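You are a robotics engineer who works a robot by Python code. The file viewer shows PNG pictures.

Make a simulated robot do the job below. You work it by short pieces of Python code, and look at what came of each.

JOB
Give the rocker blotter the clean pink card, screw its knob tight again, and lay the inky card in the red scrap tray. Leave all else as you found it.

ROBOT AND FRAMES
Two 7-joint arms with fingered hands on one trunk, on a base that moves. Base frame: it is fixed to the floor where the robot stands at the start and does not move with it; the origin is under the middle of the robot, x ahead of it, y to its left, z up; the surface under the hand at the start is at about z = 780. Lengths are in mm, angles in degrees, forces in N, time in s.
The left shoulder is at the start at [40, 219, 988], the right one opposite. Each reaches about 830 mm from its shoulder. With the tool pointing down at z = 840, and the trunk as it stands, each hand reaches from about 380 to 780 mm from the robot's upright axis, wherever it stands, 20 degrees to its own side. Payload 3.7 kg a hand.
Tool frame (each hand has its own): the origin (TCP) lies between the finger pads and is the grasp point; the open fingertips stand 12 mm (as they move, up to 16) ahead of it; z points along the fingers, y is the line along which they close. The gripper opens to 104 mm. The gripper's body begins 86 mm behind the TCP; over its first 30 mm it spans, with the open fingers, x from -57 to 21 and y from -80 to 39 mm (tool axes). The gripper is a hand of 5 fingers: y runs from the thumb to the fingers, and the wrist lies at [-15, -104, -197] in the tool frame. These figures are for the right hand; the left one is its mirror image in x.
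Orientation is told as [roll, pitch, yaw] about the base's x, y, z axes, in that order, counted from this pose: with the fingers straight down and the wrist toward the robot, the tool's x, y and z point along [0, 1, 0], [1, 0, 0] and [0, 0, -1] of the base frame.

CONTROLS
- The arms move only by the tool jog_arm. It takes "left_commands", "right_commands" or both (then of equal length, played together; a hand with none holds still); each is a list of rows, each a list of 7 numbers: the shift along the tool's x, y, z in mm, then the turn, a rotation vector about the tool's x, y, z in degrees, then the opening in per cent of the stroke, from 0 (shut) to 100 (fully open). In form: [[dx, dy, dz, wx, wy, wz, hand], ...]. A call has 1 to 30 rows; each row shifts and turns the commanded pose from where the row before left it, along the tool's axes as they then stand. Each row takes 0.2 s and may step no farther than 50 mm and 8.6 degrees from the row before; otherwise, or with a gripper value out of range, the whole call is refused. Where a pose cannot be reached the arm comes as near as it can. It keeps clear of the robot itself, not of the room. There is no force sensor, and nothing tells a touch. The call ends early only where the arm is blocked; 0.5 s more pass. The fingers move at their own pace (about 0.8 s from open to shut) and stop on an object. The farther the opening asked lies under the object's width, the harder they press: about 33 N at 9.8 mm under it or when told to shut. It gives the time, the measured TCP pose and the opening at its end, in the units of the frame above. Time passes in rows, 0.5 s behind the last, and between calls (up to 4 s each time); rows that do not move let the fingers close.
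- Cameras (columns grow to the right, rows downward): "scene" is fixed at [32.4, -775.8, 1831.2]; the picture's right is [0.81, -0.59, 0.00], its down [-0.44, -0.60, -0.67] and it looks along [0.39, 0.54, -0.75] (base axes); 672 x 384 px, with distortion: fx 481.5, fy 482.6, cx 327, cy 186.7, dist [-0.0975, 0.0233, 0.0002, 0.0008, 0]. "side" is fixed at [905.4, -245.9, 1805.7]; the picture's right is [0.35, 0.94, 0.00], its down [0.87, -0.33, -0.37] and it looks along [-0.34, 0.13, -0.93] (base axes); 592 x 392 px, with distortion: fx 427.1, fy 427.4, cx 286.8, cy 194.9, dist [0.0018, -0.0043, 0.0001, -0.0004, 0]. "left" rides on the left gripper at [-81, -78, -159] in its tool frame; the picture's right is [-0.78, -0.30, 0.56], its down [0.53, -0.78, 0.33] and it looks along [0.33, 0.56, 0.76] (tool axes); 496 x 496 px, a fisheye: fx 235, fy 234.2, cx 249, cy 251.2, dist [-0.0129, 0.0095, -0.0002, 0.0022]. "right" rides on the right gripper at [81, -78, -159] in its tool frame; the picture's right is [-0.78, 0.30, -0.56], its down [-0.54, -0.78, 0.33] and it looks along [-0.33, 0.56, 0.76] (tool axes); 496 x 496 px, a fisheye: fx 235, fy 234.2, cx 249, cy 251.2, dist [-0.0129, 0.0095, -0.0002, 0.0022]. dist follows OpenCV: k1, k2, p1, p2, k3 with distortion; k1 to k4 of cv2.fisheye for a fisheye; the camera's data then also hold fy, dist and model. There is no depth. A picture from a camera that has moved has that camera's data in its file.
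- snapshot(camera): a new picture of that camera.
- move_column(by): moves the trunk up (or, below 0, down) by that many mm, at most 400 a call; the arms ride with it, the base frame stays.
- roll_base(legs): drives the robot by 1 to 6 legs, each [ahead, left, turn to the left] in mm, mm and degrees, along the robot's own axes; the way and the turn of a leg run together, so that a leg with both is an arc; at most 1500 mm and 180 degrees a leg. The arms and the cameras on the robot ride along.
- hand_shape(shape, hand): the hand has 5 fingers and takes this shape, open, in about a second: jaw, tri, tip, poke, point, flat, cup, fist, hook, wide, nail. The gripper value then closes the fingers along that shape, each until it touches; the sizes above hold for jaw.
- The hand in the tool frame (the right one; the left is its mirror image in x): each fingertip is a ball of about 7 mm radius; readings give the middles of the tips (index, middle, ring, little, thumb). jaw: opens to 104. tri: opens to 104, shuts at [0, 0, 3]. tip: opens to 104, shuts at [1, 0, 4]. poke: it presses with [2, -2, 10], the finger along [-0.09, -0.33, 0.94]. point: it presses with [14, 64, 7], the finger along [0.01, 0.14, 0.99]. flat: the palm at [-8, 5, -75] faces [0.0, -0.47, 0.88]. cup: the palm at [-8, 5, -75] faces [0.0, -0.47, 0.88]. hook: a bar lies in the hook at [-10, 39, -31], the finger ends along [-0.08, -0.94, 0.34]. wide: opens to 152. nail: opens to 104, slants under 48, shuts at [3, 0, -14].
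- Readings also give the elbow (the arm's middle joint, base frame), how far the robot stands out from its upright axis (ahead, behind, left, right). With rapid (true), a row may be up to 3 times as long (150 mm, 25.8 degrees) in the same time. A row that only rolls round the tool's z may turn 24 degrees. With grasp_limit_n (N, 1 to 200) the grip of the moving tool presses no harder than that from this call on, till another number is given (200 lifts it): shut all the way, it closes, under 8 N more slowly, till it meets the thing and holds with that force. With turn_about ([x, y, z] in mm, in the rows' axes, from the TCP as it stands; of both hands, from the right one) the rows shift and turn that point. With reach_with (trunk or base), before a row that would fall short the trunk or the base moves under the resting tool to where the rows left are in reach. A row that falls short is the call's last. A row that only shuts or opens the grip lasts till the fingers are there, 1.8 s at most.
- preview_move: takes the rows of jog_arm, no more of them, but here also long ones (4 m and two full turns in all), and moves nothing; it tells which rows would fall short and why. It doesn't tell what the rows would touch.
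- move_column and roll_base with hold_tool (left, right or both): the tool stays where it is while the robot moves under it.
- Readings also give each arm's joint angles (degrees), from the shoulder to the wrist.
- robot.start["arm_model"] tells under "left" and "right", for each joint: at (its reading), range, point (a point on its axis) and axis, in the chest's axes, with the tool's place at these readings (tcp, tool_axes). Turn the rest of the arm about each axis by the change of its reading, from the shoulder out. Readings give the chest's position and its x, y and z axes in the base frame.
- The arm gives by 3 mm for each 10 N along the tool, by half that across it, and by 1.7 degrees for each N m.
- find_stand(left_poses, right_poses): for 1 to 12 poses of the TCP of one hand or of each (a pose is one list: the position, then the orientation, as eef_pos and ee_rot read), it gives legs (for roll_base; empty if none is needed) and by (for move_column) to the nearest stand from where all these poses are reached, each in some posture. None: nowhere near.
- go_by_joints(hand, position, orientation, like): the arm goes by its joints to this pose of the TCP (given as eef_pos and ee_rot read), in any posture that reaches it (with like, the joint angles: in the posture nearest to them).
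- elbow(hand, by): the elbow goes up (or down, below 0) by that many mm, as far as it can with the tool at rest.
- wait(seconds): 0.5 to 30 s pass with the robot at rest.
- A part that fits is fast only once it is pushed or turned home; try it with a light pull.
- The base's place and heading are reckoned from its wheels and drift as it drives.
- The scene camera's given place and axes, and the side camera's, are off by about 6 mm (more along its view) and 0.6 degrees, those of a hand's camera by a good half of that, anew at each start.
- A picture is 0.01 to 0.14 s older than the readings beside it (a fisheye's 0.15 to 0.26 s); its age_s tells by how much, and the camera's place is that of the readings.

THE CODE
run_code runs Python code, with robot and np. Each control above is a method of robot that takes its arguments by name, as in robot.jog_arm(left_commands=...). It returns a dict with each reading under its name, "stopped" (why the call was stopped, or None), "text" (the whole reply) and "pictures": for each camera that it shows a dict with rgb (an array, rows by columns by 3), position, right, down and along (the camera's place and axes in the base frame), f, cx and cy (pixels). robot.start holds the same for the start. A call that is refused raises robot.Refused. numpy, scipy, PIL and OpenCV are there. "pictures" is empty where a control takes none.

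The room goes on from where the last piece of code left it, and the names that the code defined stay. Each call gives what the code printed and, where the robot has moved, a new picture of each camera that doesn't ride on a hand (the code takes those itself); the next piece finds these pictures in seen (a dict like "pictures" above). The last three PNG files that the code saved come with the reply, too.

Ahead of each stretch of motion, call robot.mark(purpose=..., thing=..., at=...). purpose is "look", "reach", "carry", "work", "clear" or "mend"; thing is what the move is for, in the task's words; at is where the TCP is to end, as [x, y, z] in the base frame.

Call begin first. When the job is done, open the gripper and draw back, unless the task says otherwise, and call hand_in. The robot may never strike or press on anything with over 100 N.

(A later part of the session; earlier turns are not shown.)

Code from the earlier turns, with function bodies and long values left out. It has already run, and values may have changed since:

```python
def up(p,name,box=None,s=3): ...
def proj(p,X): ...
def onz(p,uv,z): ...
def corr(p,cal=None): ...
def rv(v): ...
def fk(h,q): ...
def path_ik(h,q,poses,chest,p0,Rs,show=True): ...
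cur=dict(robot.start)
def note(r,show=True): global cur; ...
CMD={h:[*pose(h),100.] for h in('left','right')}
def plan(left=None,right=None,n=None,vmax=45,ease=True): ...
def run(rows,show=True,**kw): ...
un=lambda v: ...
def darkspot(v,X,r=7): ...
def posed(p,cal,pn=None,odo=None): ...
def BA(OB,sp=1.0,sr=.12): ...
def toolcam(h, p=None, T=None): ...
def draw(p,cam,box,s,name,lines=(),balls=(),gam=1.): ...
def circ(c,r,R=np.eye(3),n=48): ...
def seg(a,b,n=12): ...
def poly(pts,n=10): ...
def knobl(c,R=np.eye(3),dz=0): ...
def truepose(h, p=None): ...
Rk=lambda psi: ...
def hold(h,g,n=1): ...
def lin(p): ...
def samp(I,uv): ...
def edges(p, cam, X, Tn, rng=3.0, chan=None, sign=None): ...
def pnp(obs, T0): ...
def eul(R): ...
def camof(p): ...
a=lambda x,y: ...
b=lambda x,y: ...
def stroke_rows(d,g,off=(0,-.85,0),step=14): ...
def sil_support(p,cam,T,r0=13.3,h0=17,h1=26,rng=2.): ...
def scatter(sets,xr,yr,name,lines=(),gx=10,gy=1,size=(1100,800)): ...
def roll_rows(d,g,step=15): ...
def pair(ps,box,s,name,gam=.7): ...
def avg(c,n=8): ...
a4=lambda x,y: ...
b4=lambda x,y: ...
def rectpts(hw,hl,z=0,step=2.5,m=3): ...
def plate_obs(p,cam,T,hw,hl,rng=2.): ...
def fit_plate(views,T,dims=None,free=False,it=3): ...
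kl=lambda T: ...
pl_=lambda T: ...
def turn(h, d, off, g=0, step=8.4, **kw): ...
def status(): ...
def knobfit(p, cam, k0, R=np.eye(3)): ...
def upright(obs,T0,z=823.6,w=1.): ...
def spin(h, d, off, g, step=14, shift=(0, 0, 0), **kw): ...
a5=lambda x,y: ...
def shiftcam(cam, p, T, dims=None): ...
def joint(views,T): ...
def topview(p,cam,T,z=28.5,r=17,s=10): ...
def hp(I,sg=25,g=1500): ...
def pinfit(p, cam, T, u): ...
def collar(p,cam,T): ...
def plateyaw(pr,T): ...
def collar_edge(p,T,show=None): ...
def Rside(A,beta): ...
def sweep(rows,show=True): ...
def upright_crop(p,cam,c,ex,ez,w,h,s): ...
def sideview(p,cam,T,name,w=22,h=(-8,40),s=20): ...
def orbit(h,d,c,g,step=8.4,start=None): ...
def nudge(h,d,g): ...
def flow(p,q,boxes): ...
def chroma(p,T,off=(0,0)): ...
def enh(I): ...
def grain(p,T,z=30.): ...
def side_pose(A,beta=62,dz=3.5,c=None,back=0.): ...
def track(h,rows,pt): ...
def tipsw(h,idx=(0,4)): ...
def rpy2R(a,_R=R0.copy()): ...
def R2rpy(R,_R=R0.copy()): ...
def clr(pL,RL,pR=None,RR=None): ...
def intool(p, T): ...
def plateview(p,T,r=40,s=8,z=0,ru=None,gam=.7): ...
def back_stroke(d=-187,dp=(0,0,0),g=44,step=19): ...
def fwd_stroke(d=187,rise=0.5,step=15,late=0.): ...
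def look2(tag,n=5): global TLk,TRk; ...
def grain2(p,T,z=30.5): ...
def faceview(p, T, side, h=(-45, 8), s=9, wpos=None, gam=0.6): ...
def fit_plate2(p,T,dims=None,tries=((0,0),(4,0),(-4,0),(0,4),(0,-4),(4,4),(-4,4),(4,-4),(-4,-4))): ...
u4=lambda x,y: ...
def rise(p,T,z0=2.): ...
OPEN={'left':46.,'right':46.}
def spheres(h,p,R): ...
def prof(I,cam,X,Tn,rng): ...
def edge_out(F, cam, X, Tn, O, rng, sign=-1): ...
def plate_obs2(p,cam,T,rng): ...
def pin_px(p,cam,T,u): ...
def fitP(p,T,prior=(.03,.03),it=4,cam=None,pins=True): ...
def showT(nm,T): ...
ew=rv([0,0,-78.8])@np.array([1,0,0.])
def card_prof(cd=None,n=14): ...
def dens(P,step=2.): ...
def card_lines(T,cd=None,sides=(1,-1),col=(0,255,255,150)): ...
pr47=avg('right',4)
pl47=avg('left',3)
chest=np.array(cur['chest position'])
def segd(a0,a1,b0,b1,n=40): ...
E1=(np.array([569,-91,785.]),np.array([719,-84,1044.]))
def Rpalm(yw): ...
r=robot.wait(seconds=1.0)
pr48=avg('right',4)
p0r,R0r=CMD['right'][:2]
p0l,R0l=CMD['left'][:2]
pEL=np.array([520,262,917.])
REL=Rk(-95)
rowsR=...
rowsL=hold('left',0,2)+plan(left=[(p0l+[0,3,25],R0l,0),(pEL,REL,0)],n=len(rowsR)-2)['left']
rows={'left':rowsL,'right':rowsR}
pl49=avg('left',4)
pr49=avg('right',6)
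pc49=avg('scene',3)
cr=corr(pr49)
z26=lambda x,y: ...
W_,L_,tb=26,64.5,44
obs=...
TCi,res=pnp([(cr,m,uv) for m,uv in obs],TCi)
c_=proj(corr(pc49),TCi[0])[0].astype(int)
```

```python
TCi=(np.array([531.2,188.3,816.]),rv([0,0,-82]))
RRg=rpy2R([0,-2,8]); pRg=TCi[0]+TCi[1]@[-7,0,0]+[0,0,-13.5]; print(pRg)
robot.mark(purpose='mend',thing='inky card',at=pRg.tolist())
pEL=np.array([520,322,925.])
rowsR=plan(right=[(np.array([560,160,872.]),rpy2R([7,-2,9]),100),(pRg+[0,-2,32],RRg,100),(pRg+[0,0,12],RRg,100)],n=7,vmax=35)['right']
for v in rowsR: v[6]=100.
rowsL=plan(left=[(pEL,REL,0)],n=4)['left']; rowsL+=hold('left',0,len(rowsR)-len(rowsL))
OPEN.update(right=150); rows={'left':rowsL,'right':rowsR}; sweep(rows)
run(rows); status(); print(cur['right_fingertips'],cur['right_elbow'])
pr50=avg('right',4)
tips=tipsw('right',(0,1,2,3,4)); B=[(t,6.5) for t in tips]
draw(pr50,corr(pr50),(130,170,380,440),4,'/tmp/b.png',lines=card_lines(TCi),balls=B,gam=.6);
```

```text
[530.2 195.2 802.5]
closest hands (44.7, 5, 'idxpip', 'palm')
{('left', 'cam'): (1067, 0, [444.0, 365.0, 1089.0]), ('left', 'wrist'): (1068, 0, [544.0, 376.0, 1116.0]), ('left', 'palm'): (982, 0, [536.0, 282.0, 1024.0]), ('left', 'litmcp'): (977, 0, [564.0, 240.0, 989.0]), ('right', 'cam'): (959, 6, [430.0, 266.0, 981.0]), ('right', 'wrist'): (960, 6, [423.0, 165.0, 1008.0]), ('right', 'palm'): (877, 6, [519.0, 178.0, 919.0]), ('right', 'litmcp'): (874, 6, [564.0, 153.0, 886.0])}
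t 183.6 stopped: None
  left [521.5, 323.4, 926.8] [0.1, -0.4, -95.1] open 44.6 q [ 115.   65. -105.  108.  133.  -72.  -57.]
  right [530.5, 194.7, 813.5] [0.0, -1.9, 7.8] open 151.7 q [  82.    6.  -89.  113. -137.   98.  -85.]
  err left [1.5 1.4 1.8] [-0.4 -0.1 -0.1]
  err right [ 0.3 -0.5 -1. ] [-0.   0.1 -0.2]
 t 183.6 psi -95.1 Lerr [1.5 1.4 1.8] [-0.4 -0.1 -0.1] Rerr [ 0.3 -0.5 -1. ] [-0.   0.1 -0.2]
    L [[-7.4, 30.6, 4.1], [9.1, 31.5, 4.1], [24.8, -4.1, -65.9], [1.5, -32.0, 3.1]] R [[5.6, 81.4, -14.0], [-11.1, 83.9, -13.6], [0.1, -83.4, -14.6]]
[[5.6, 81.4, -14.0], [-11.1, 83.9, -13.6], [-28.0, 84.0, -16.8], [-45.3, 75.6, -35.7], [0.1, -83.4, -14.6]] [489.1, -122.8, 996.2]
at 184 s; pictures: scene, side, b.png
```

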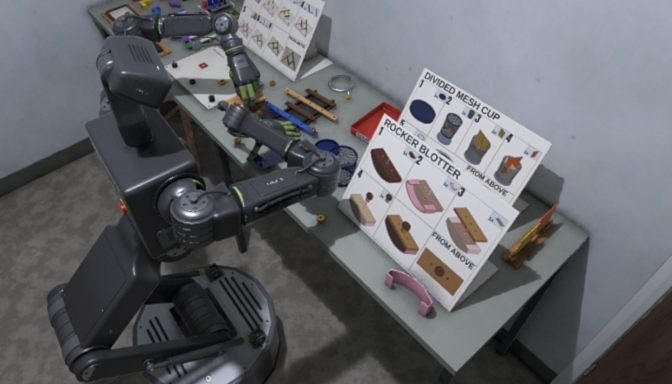

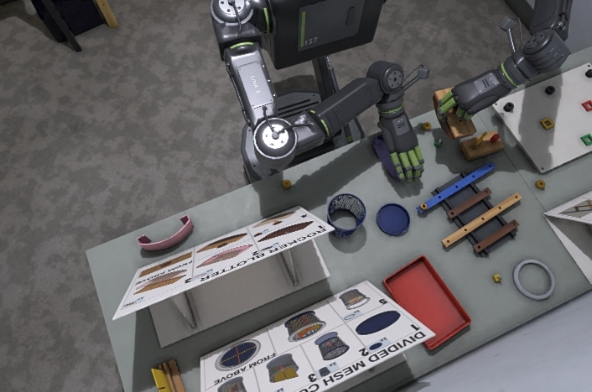

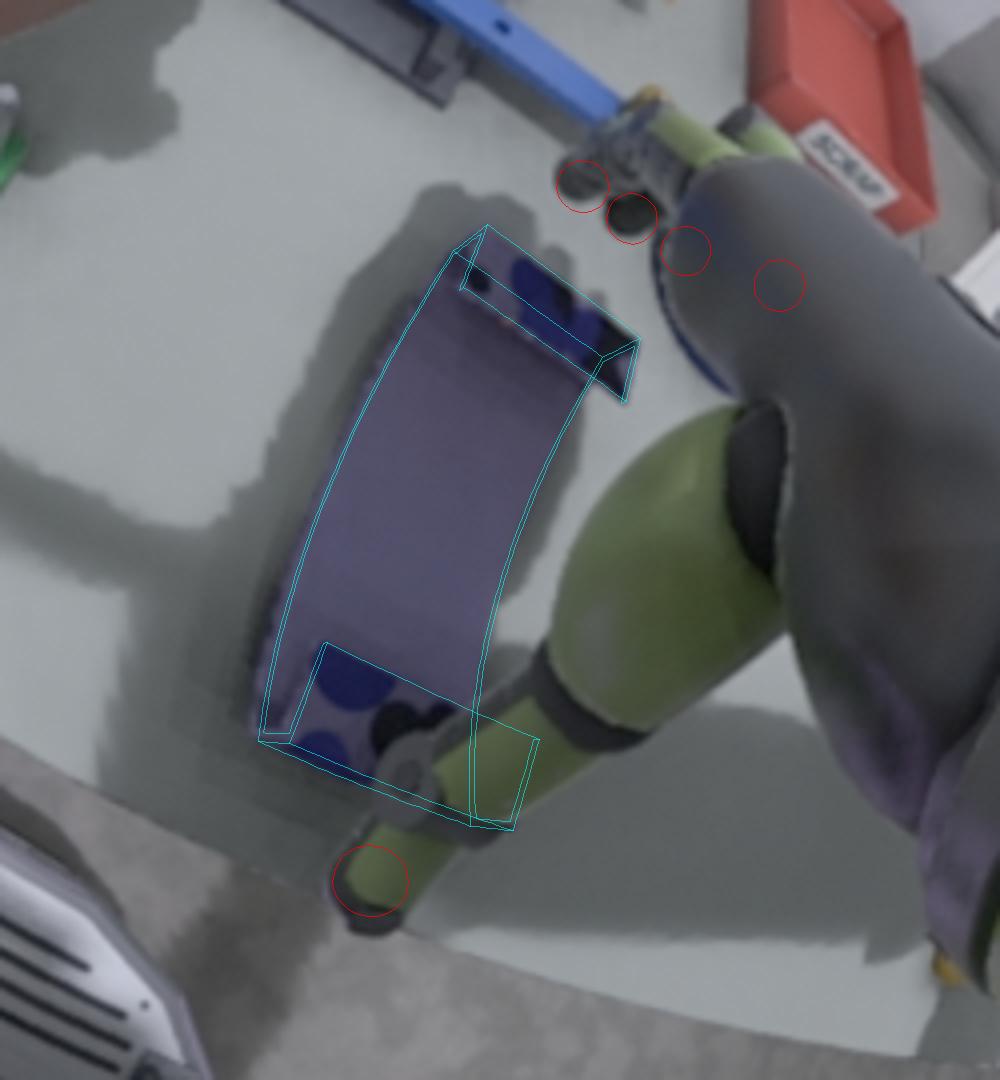

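```python
pRg=pRg+[0,.7,.3]
rows=plan(right=[(pRg,RRg,97)],n=2); rows['right']+=hold('right',0,1)+hold('right',0,2)
run(rows,show=False,grasp_limit_n=8); status(); print(cur['right_fingertips'],cur['right_opening'])
print([(TCi[1].T@(t-TCi[0])).round(1).tolist() for t in tipsw('right',range(5))])
pr51=avg('right',3); pl51=avg('left',2); pc51=avg('scene',2)
tips=tipsw('right',(0,1,2,3,4)); B=[(t,6.5) for t in tips]
draw(pr51,corr(pr51),(130,170,380,440),4,'/tmp/b.png',lines=card_lines(TCi),balls=B,gam=.6)
c_=proj(corr(pc49),TCi[0])[0].astype(int); draw(pc51,corr(pc51),(c_[0]-40,c_[1]-35,c_[0]+40,c_[1]+25),12,'/tmp/a.png',gam=.6);
```

```text
t 185.9 psi -95.1 Lerr [1.5 1.5 1.8] [-0.4 -0.1 -0.1] Rerr [ 0.7 -0.5  0.4] [ 0.1  0.1 -0.1]
    L [[-7.4, 30.6, 4.1], [9.1, 31.5, 4.1], [24.8, -4.1, -65.9], [0.1, -32.6, 2.8]] R [[5.8, 73.2, -7.2], [-11.0, 66.2, -1.1], [-0.1, -78.7, -11.1]]
[[5.8, 73.2, -7.2], [-11.0, 66.2, -1.1], [-26.4, 67.9, -5.7], [-42.9, 59.9, -22.5], [-0.1, -78.7, -11.1]] 135.2
[[-12.7, 73.6, -3.2], [4.0, 66.8, -9.5], [19.5, 68.3, -4.9], [36.0, 59.7, 11.6], [-7.1, -78.3, -4.3]]
at 186 s; pictures: scene, side, b.png, a.png
```

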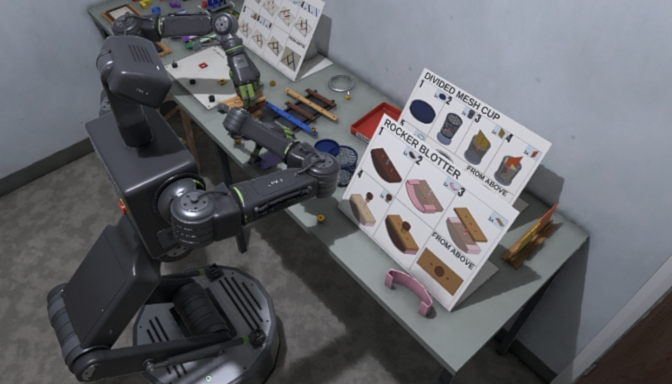

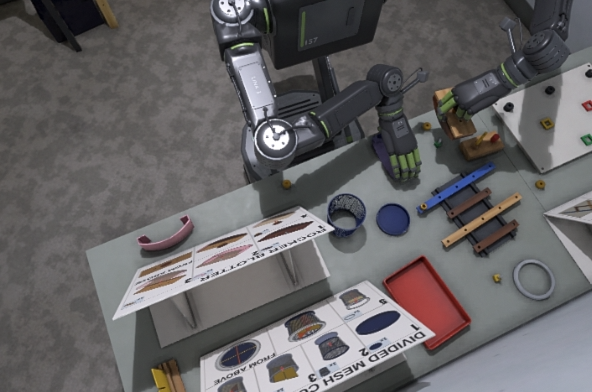

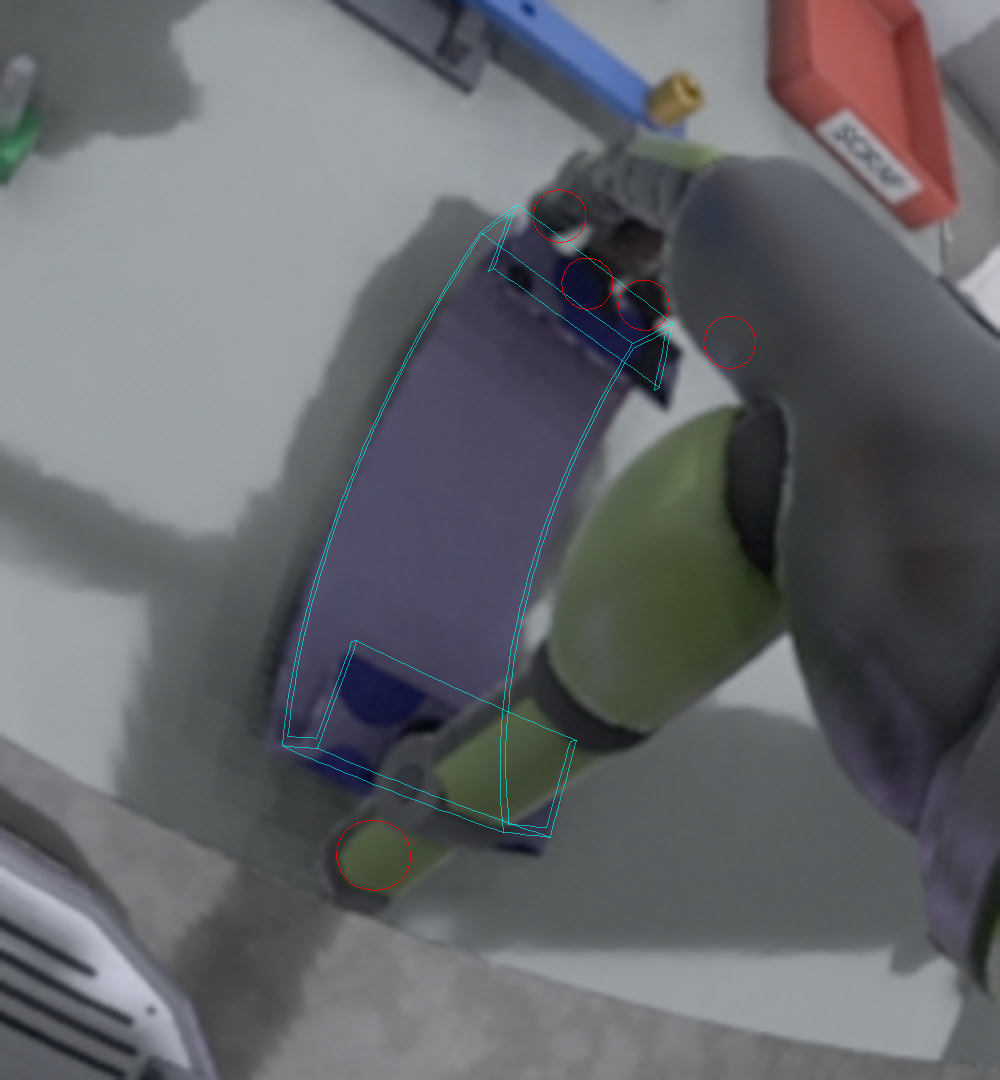

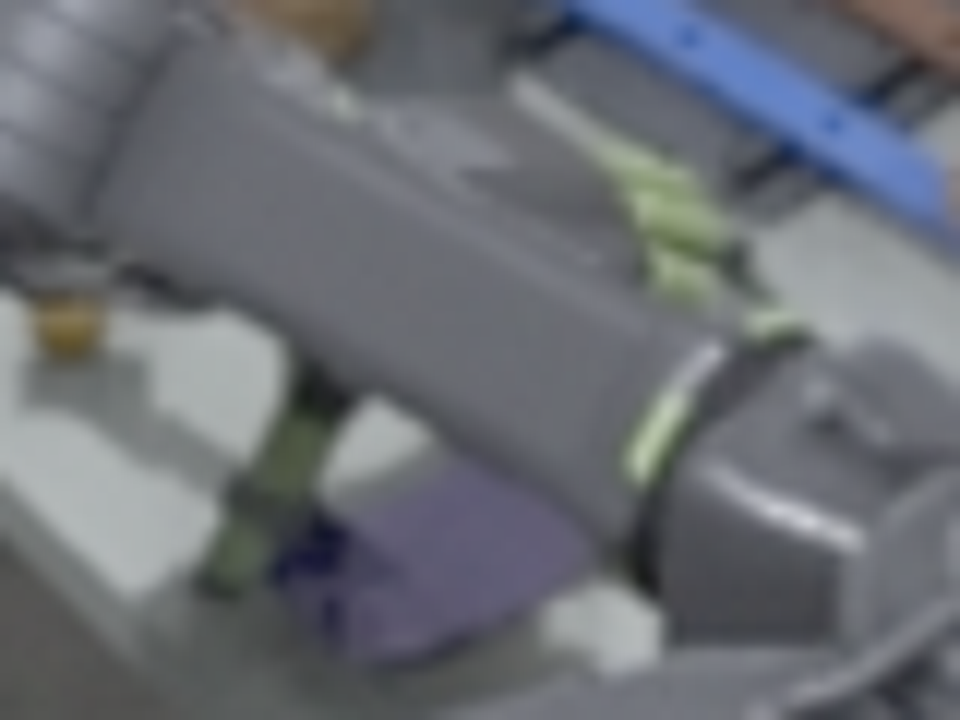

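```python
run({'right':hold('right',0,3)},show=False,grasp_limit_n=12); status(); print(cur['right_fingertips'],cur['right_opening'])
print([(TCi[1].T@(t-TCi[0])).round(1).tolist() for t in tipsw('right',range(5))])
pr52=avg('right',3); pc52=avg('scene',3); ps52=avg('side',3)
tips=tipsw('right',(0,1,2,3,4)); B=[(t,6.5) for t in tips]
draw(pr52,corr(pr52),(130,170,380,440),4,'/tmp/b.png',lines=card_lines(TCi),balls=B,gam=.6)
c_=proj(corr(pc49),TCi[0])[0].astype(int); draw(pc52,corr(pc52),(c_[0]-40,c_[1]-35,c_[0]+40,c_[1]+25),12,'/tmp/a.png',gam=.6)
draw(ps52,corr(ps52),(350,100,460,210),9,'/tmp/c.png',gam=.6);
```

```text
t 187.2 psi -95.1 Lerr [1.6 1.6 1.7] [-0.5 -0.1 -0.1] Rerr [ 0.8 -0.4  0.5] [ 0.1  0.2 -0.2]
    L [[-7.4, 30.6, 4.1], [9.1, 31.5, 4.1], [24.8, -4.1, -65.9], [0.1, -32.6, 2.8]] R [[5.6, 69.8, -5.5], [-11.9, 67.1, -0.8], [0.9, -70.9, -5.2]]
[[5.6, 69.8, -5.5], [-11.9, 67.1, -0.8], [-27.6, 67.7, -3.6], [-42.8, 61.5, -22.4], [0.9, -70.9, -5.2]] 128.5
[[-12.5, 70.4, -5.0], [5.0, 67.8, -9.8], [20.7, 68.3, -7.0], [35.9, 61.4, 11.5], [-8.3, -70.2, -9.7]]
at 187 s; pictures: scene, side, b.png, a.png, c.png
```

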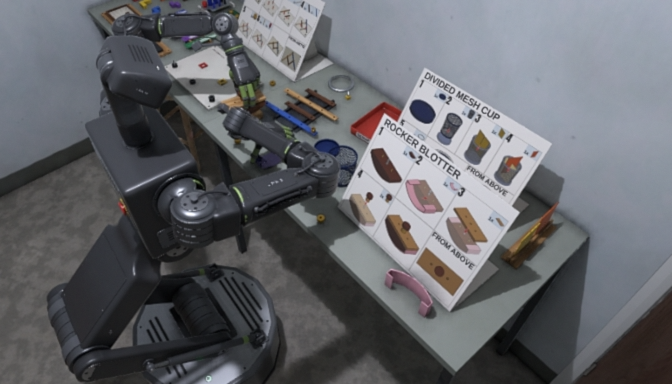

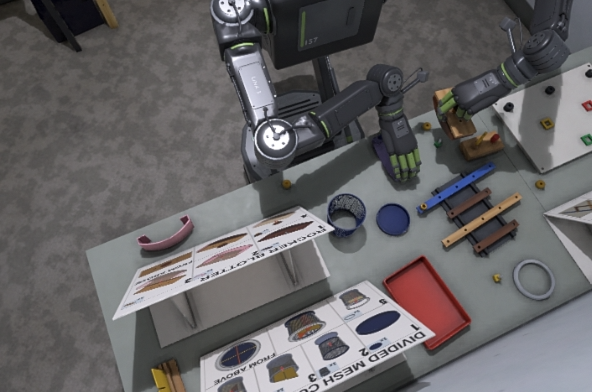

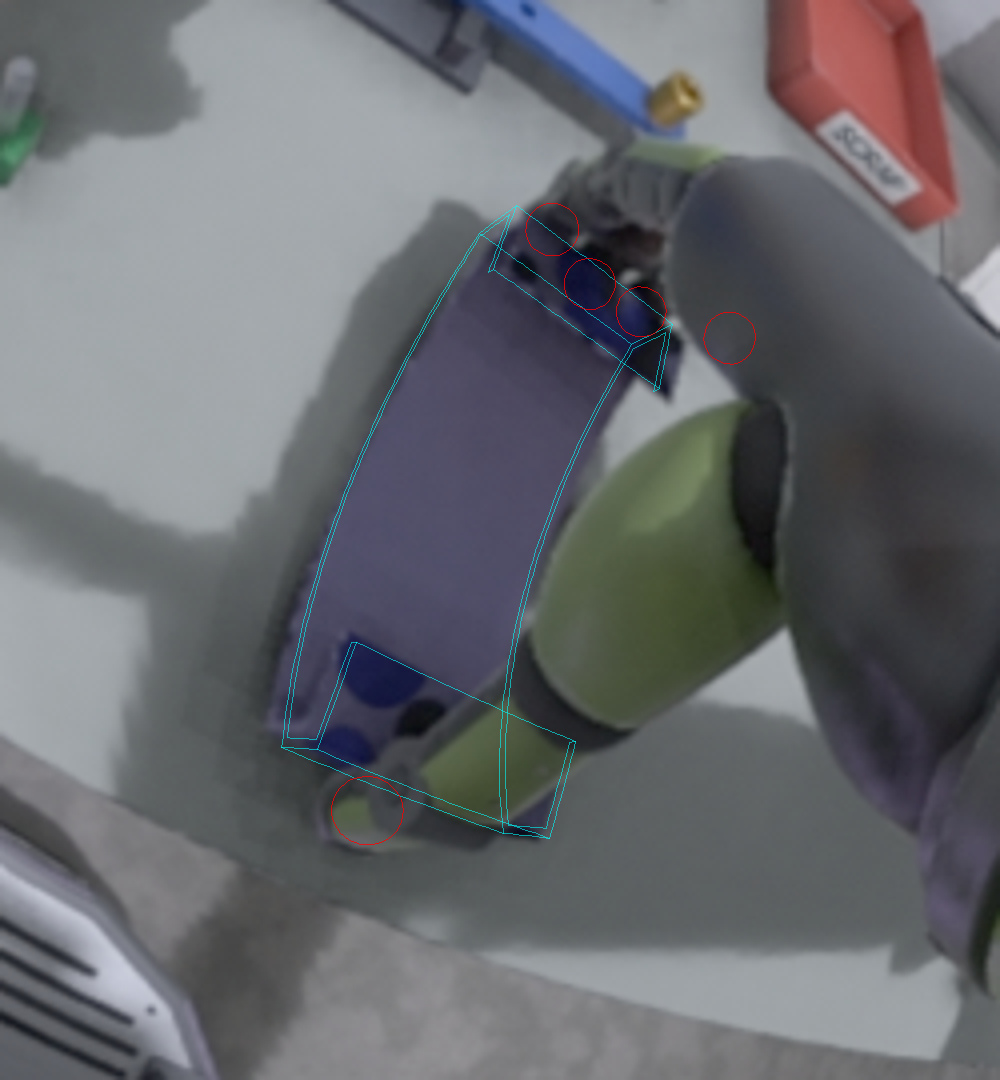

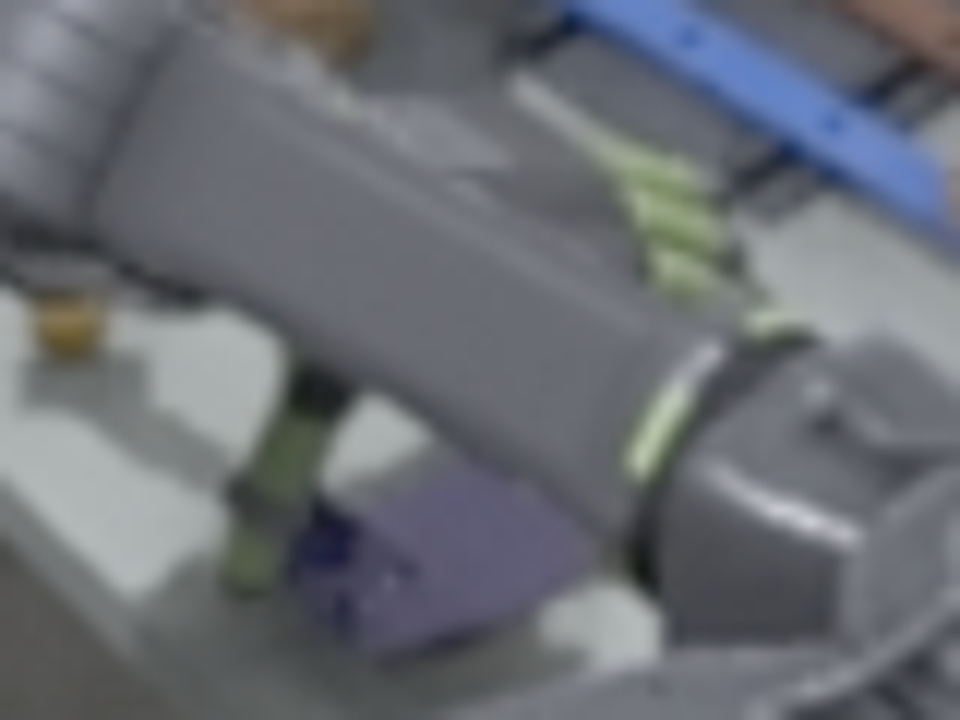

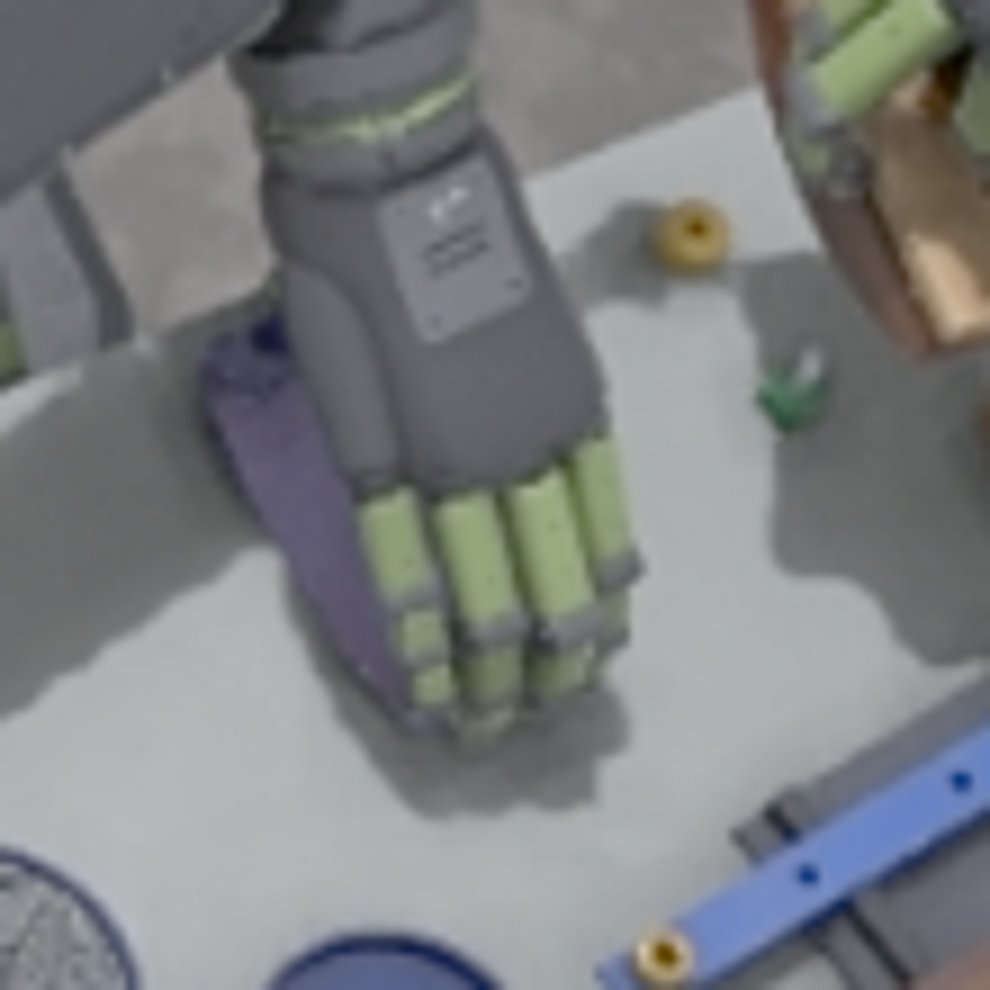

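```python
robot.mark(purpose='carry',thing='inky card',at=[898.,107.,809.])
p0r,R0r=CMD['right'][:2]
rows=plan(right=[(p0r+[2,-3,22],R0r,0),(p0r+[45,-22,52],rpy2R([0,-4,9]),0)],n=5,vmax=30)
OPEN.update(right=128); sweep(rows)
run(rows); status(); print(cur['right_fingertips'],cur['right_elbow'])
pr53=avg('right',3); ps53=avg('side',3)
TRAY=np.array([(793.9,137.1,808),(818.6,26.3,808),(988,58,808),(967.4,171.9,808)])
draw(pr53,corr(pr53),(130,120,400,440),3,'/tmp/b.png',lines=[dens(np.r_[TRAY,TRAY[:1]])],gam=.6)
draw(ps53,corr(ps53),(330,170,500,380),5,'/tmp/c.png',lines=[dens(np.r_[TRAY,TRAY[:1]])],gam=.7);
```

```text
closest hands (33.0, 4, 'idxmcp', 'cam')
{('right', 'cam'): (960, 0, [430.0, 265.0, 982.0]), ('right', 'wrist'): (960, 0, [423.0, 164.0, 1008.0]), ('right', 'palm'): (878, 0, [519.0, 178.0, 920.0]), ('right', 'litmcp'): (874, 0, [565.0, 152.0, 886.0])}
t 189.0 stopped: None
  left [521.6, 323.6, 926.8] [0.1, -0.5, -95.1] open 44.3 q [ 115.   65. -105.  108.  133.  -72.  -57.]
  right [575.9, 174.0, 855.7] [-0.2, -4.1, 8.8] open 126.6 q [  86.   11.  -86.  111. -134.   94.  -92.]
  err right [0.7 0.1 0.9] [-0.2 -0.1 -0.2]
 t 189.0 psi -95.1 Lerr [1.6 1.6 1.8] [-0.5 -0.1 -0.1] Rerr [0.7 0.1 0.9] [-0.2 -0.1 -0.2]
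    L [[-9.0, 31.4, 4.6], [8.3, 30.5, 3.3], [24.8, -4.1, -65.9], [0.1, -32.6, 2.8]] R [[6.0, 69.8, -3.8], [-11.3, 67.2, 0.6], [-0.4, -73.0, -7.0]]
[[6.0, 69.8, -3.8], [-11.3, 67.2, 0.6], [-26.7, 66.6, -3.8], [-42.8, 61.5, -22.4], [-0.4, -73.0, -7.0]] [487.6, -152.5, 1022.0]
at 189 s; pictures: scene, side, b.png, c.png
```

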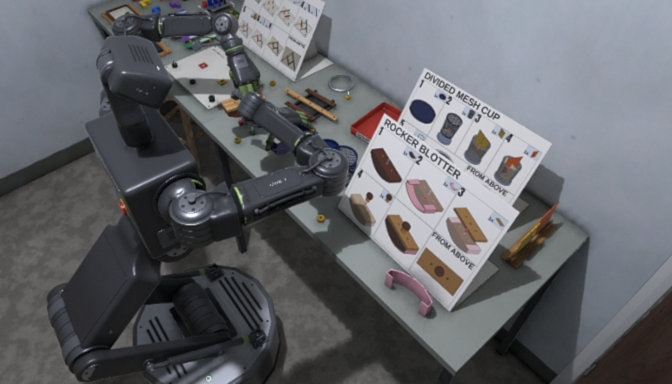

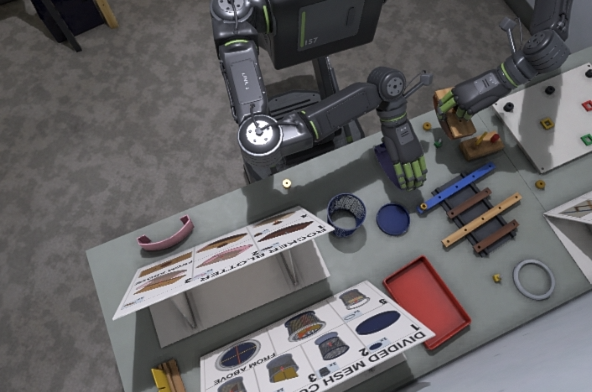

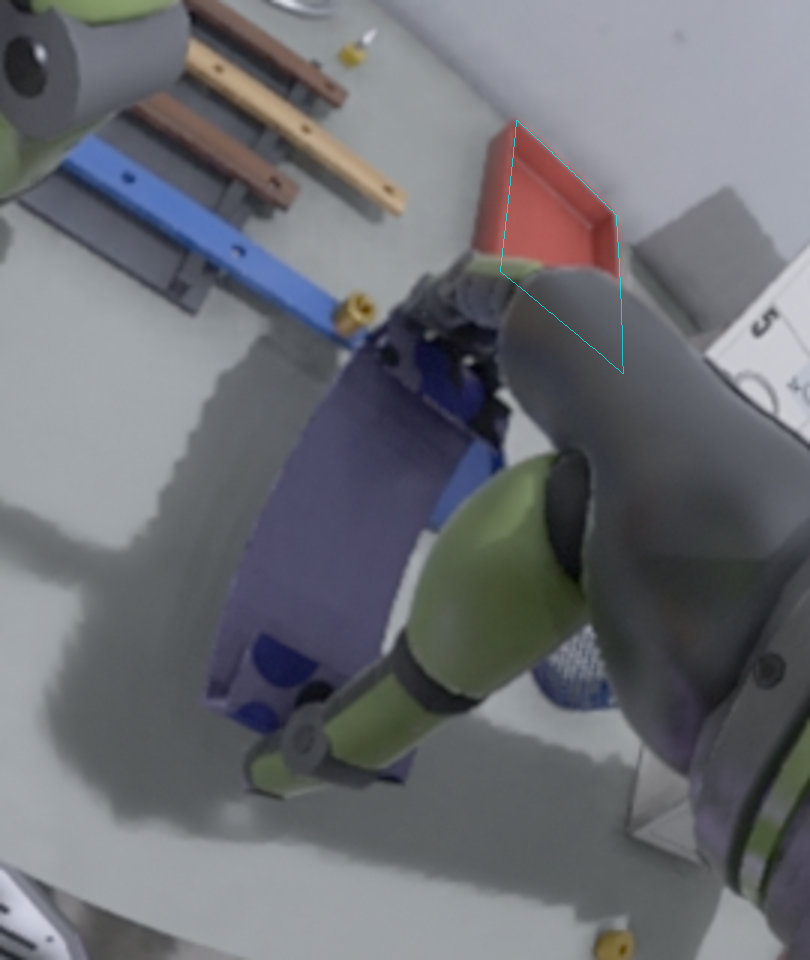

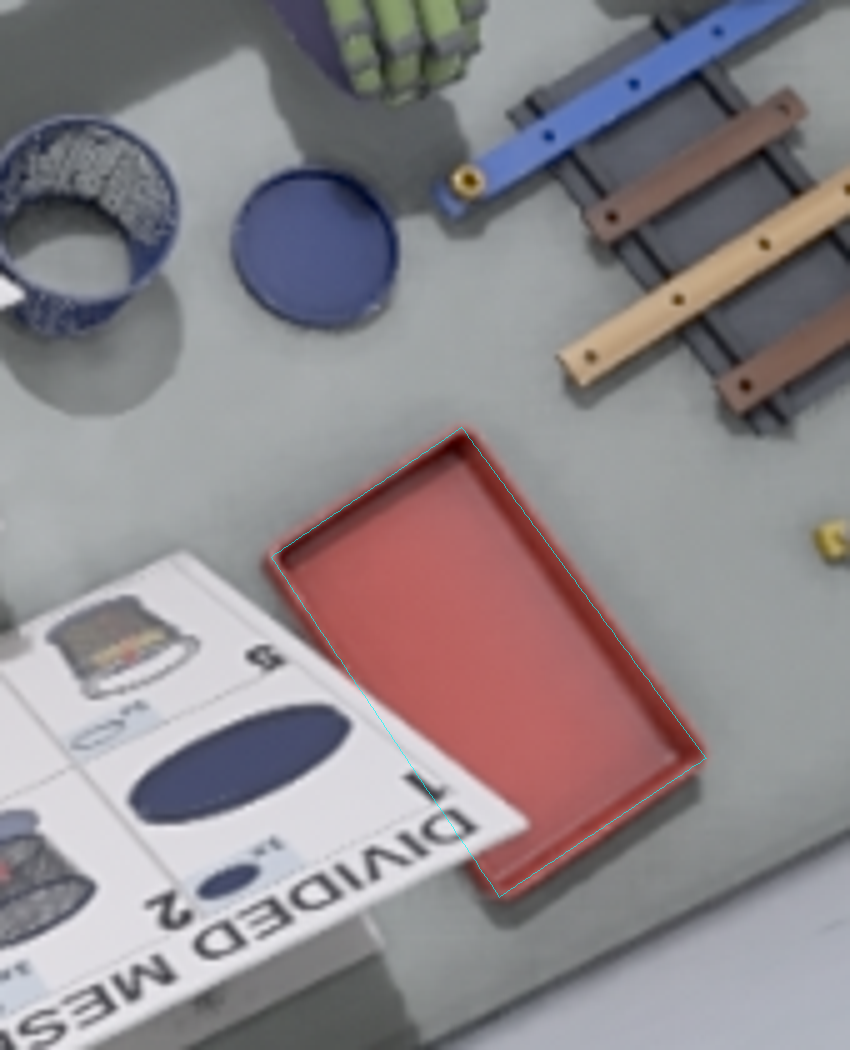

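```python
RT=rpy2R([0,-14,11]); pT=np.array([896,107,809.])
rows=plan(right=[(np.array([720,140,878.]),rpy2R([0,-9,10]),0),(np.array([865,111,862.]),RT,0),(pT+[-2,0,24],RT,0)],vmax=42)
q=path_ik('right',np.array(cur['right_joint angles']),[('b',[720,140,878],rpy2R([0,-9,10])),('c',[865,111,862],RT),('d',pT,RT)],chest,*CMD['right'][:2])[-1]
x,Rx,Ps,As=fk('right',q); Ps=Ps+chest; print('d board1',segd(Ps[3],Ps[5],*E1).round(0))
r=robot.preview_move(right_commands=rows['right']+nudge('right',[0,0,0],0)); print(r['text'][:300])
run(rows); status(); print(cur['right_fingertips'],cur['right_elbow'])
pr54=avg('right',3); ps54=avg('side',3)
draw(pr54,corr(pr54),(110,120,400,440),3,'/tmp/b.png',lines=[dens(np.r_[TRAY,TRAY[:1]])],gam=.6)
draw(ps54,corr(ps54),(280,130,500,380),4,'/tmp/c.png',lines=[dens(np.r_[TRAY,TRAY[:1]])],gam=.7);
```

```text
b          [  92.   15.  -91.   87. -131.   71. -110.] err 0.0 0.0 worst 0.0 elb [ 484. -171. 1055.] wr [ 591.  102. 1056.]
c          [  90.    4.  -94.   46. -121.   46. -134.] err 0.0 0.0 worst 0.0 elb [ 490. -112. 1042.] wr [ 721.   68. 1028.]
d          [  83.   -9.  -92.   16. -110.   35. -155.] err 0.0 0.0 worst 0.0 elb [ 481.  -42. 1008.] wr [752.  64. 975.]
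d board1 114.0
every row is in reach
right fingertips at the last pose, as now bent (base frame): [[958.0, 126.0, 855.0], [960.0, 109.0, 850.0], [962.0, 93.0, 854.0], [956.0, 76.0, 871.0], [823.0, 94.0, 822.0]]
t 191.6 stopped: None
  left [521.6, 323.5, 926.9] [0.1, -0.4, -95.1] open 44.3 q [ 115.   65. -105.  108.  133.  -72.  -57.]
  right [894.8, 108.1, 833.0] [0.0, -13.8, 11.1] open 126.0 q [  84.   -4.  -82.   27. -123.   41. -150.]
  err right [0.8 1.1 0. ] [-0.   0.2  0.1]
 t 191.6 psi -95.1 Lerr [1.6 1.5 1.9] [-0.4 -0.1 -0.1] Rerr [0.8 1.1 0. ] [-0.   0.2  0.1]
    L [[-9.0, 31.4, 4.6], [8.3, 30.5, 3.3], [24.8, -4.1, -65.9], [-0.9, -31.6, 2.4]] R [[6.0, 69.8, -3.8], [-11.3, 67.2, 0.6], [0.7, -72.6, -5.9]]
[[6.0, 69.8, -3.8], [-11.3, 67.2, 0.6], [-26.7, 66.6, -3.8], [-42.8, 61.5, -22.4], [0.7, -72.6, -5.9]] [485.6, -66.8, 1013.2]
at 192 s; pictures: scene, side, b.png, c.png
```

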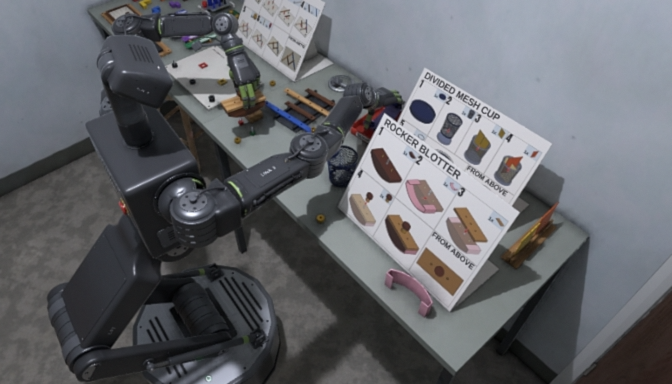

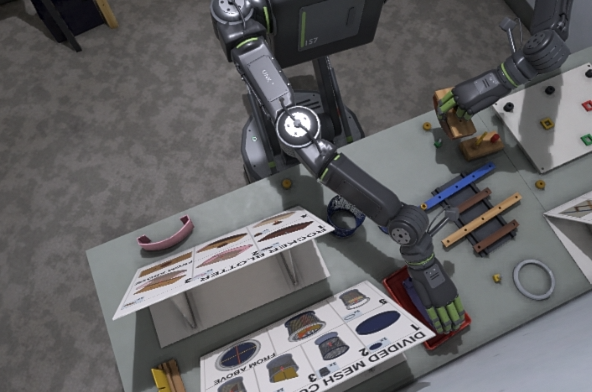

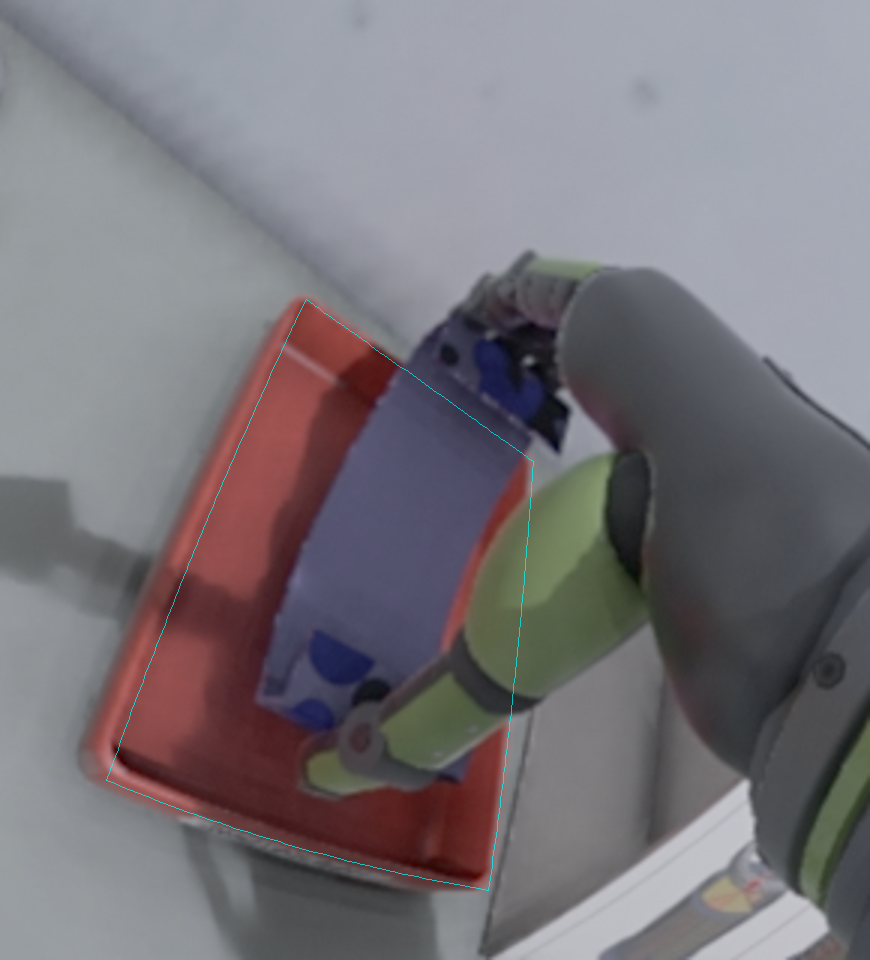

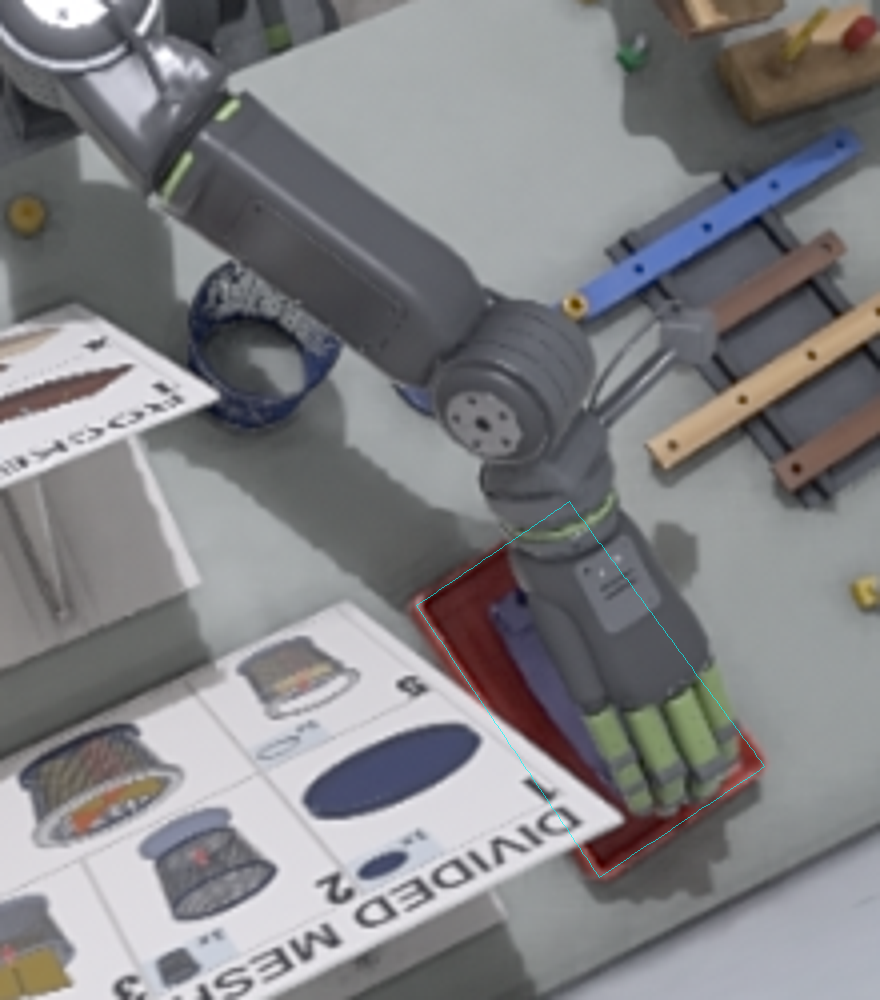

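```python
pT=np.array([894.5,106,809.5])
rows=plan(right=[(pT,RT,0)],n=4); run(rows,show=False); status()
robot.mark(purpose='clear',thing='inky card',at=[860.,100.,880.])
run({'right':hold('right',90,2)},show=False); status()
rows=plan(right=[(pT+[-3,0,30],RT,94),(np.array([860,100,880.]),rpy2R([0,-12,10]),94)],n=4,vmax=35)
for v in rows['right']: v[6]=94.
run(rows); status()
pr55=avg('right',4); ps55=avg('side',3)
draw(pr55,corr(pr55),(110,120,400,440),3,'/tmp/b.png',lines=[dens(np.r_[TRAY,TRAY[:1]])],gam=.6)
draw(ps55,corr(ps55),(280,130,500,380),4,'/tmp/c.png',lines=[dens(np.r_[TRAY,TRAY[:1]])],gam=.7);
```

```text
t 192.7 psi -95.1 Lerr [1.  1.7 2.1] [-0.5 -0.2 -0.1] Rerr [-0.7  1.7  2. ] [-0.   0.1  0.1]
    L [[-9.0, 31.4, 4.6], [8.3, 30.5, 3.3], [24.8, -4.1, -65.9], [-0.9, -31.6, 2.4]] R [[6.0, 69.8, -3.8], [-11.3, 67.2, 0.6], [2.0, -72.2, -6.3]]
 t 194.9 psi -95.1 Lerr [1.6 1.5 1.8] [-0.5 -0.1 -0.1] Rerr [0.8 0.7 0.8] [-0.   0.1  0.1]
    L [[-9.0, 31.4, 4.6], [8.3, 30.5, 3.3], [24.8, -4.1, -65.9], [-0.9, -31.6, 2.4]] R [[5.2, 73.8, -7.3], [-11.1, 74.4, -5.6], [0.0, -71.1, -6.3]]
t 196.3 stopped: None
  left [521.8, 323.7, 926.6] [0.1, -0.5, -95.1] open 44.3 q [ 115.   65. -105.  108.  133.  -72.  -57.]
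  right [859.1, 101.0, 880.7] [-0.2, -12.3, 10.0] open 142.5 q [  89.    6.  -84.   50. -126.   54. -137.]
  err right [-0.9  1.   0.7] [-0.1 -0.3 -0. ]
 t 196.3 psi -95.1 Lerr [1.8 1.7 1.6] [-0.5 -0.1 -0.1] Rerr [-0.9  1.   0.7] [-0.1 -0.3 -0. ]
    L [[-9.0, 31.4, 4.6], [8.3, 30.5, 3.3], [24.8, -4.1, -65.9], [-0.9, -31.6, 2.4]] R [[5.9, 79.2, -11.0], [-11.0, 78.9, -8.6], [0.1, -78.9, -9.9]]
at 196 s; pictures: scene, side, b.png, c.png
```

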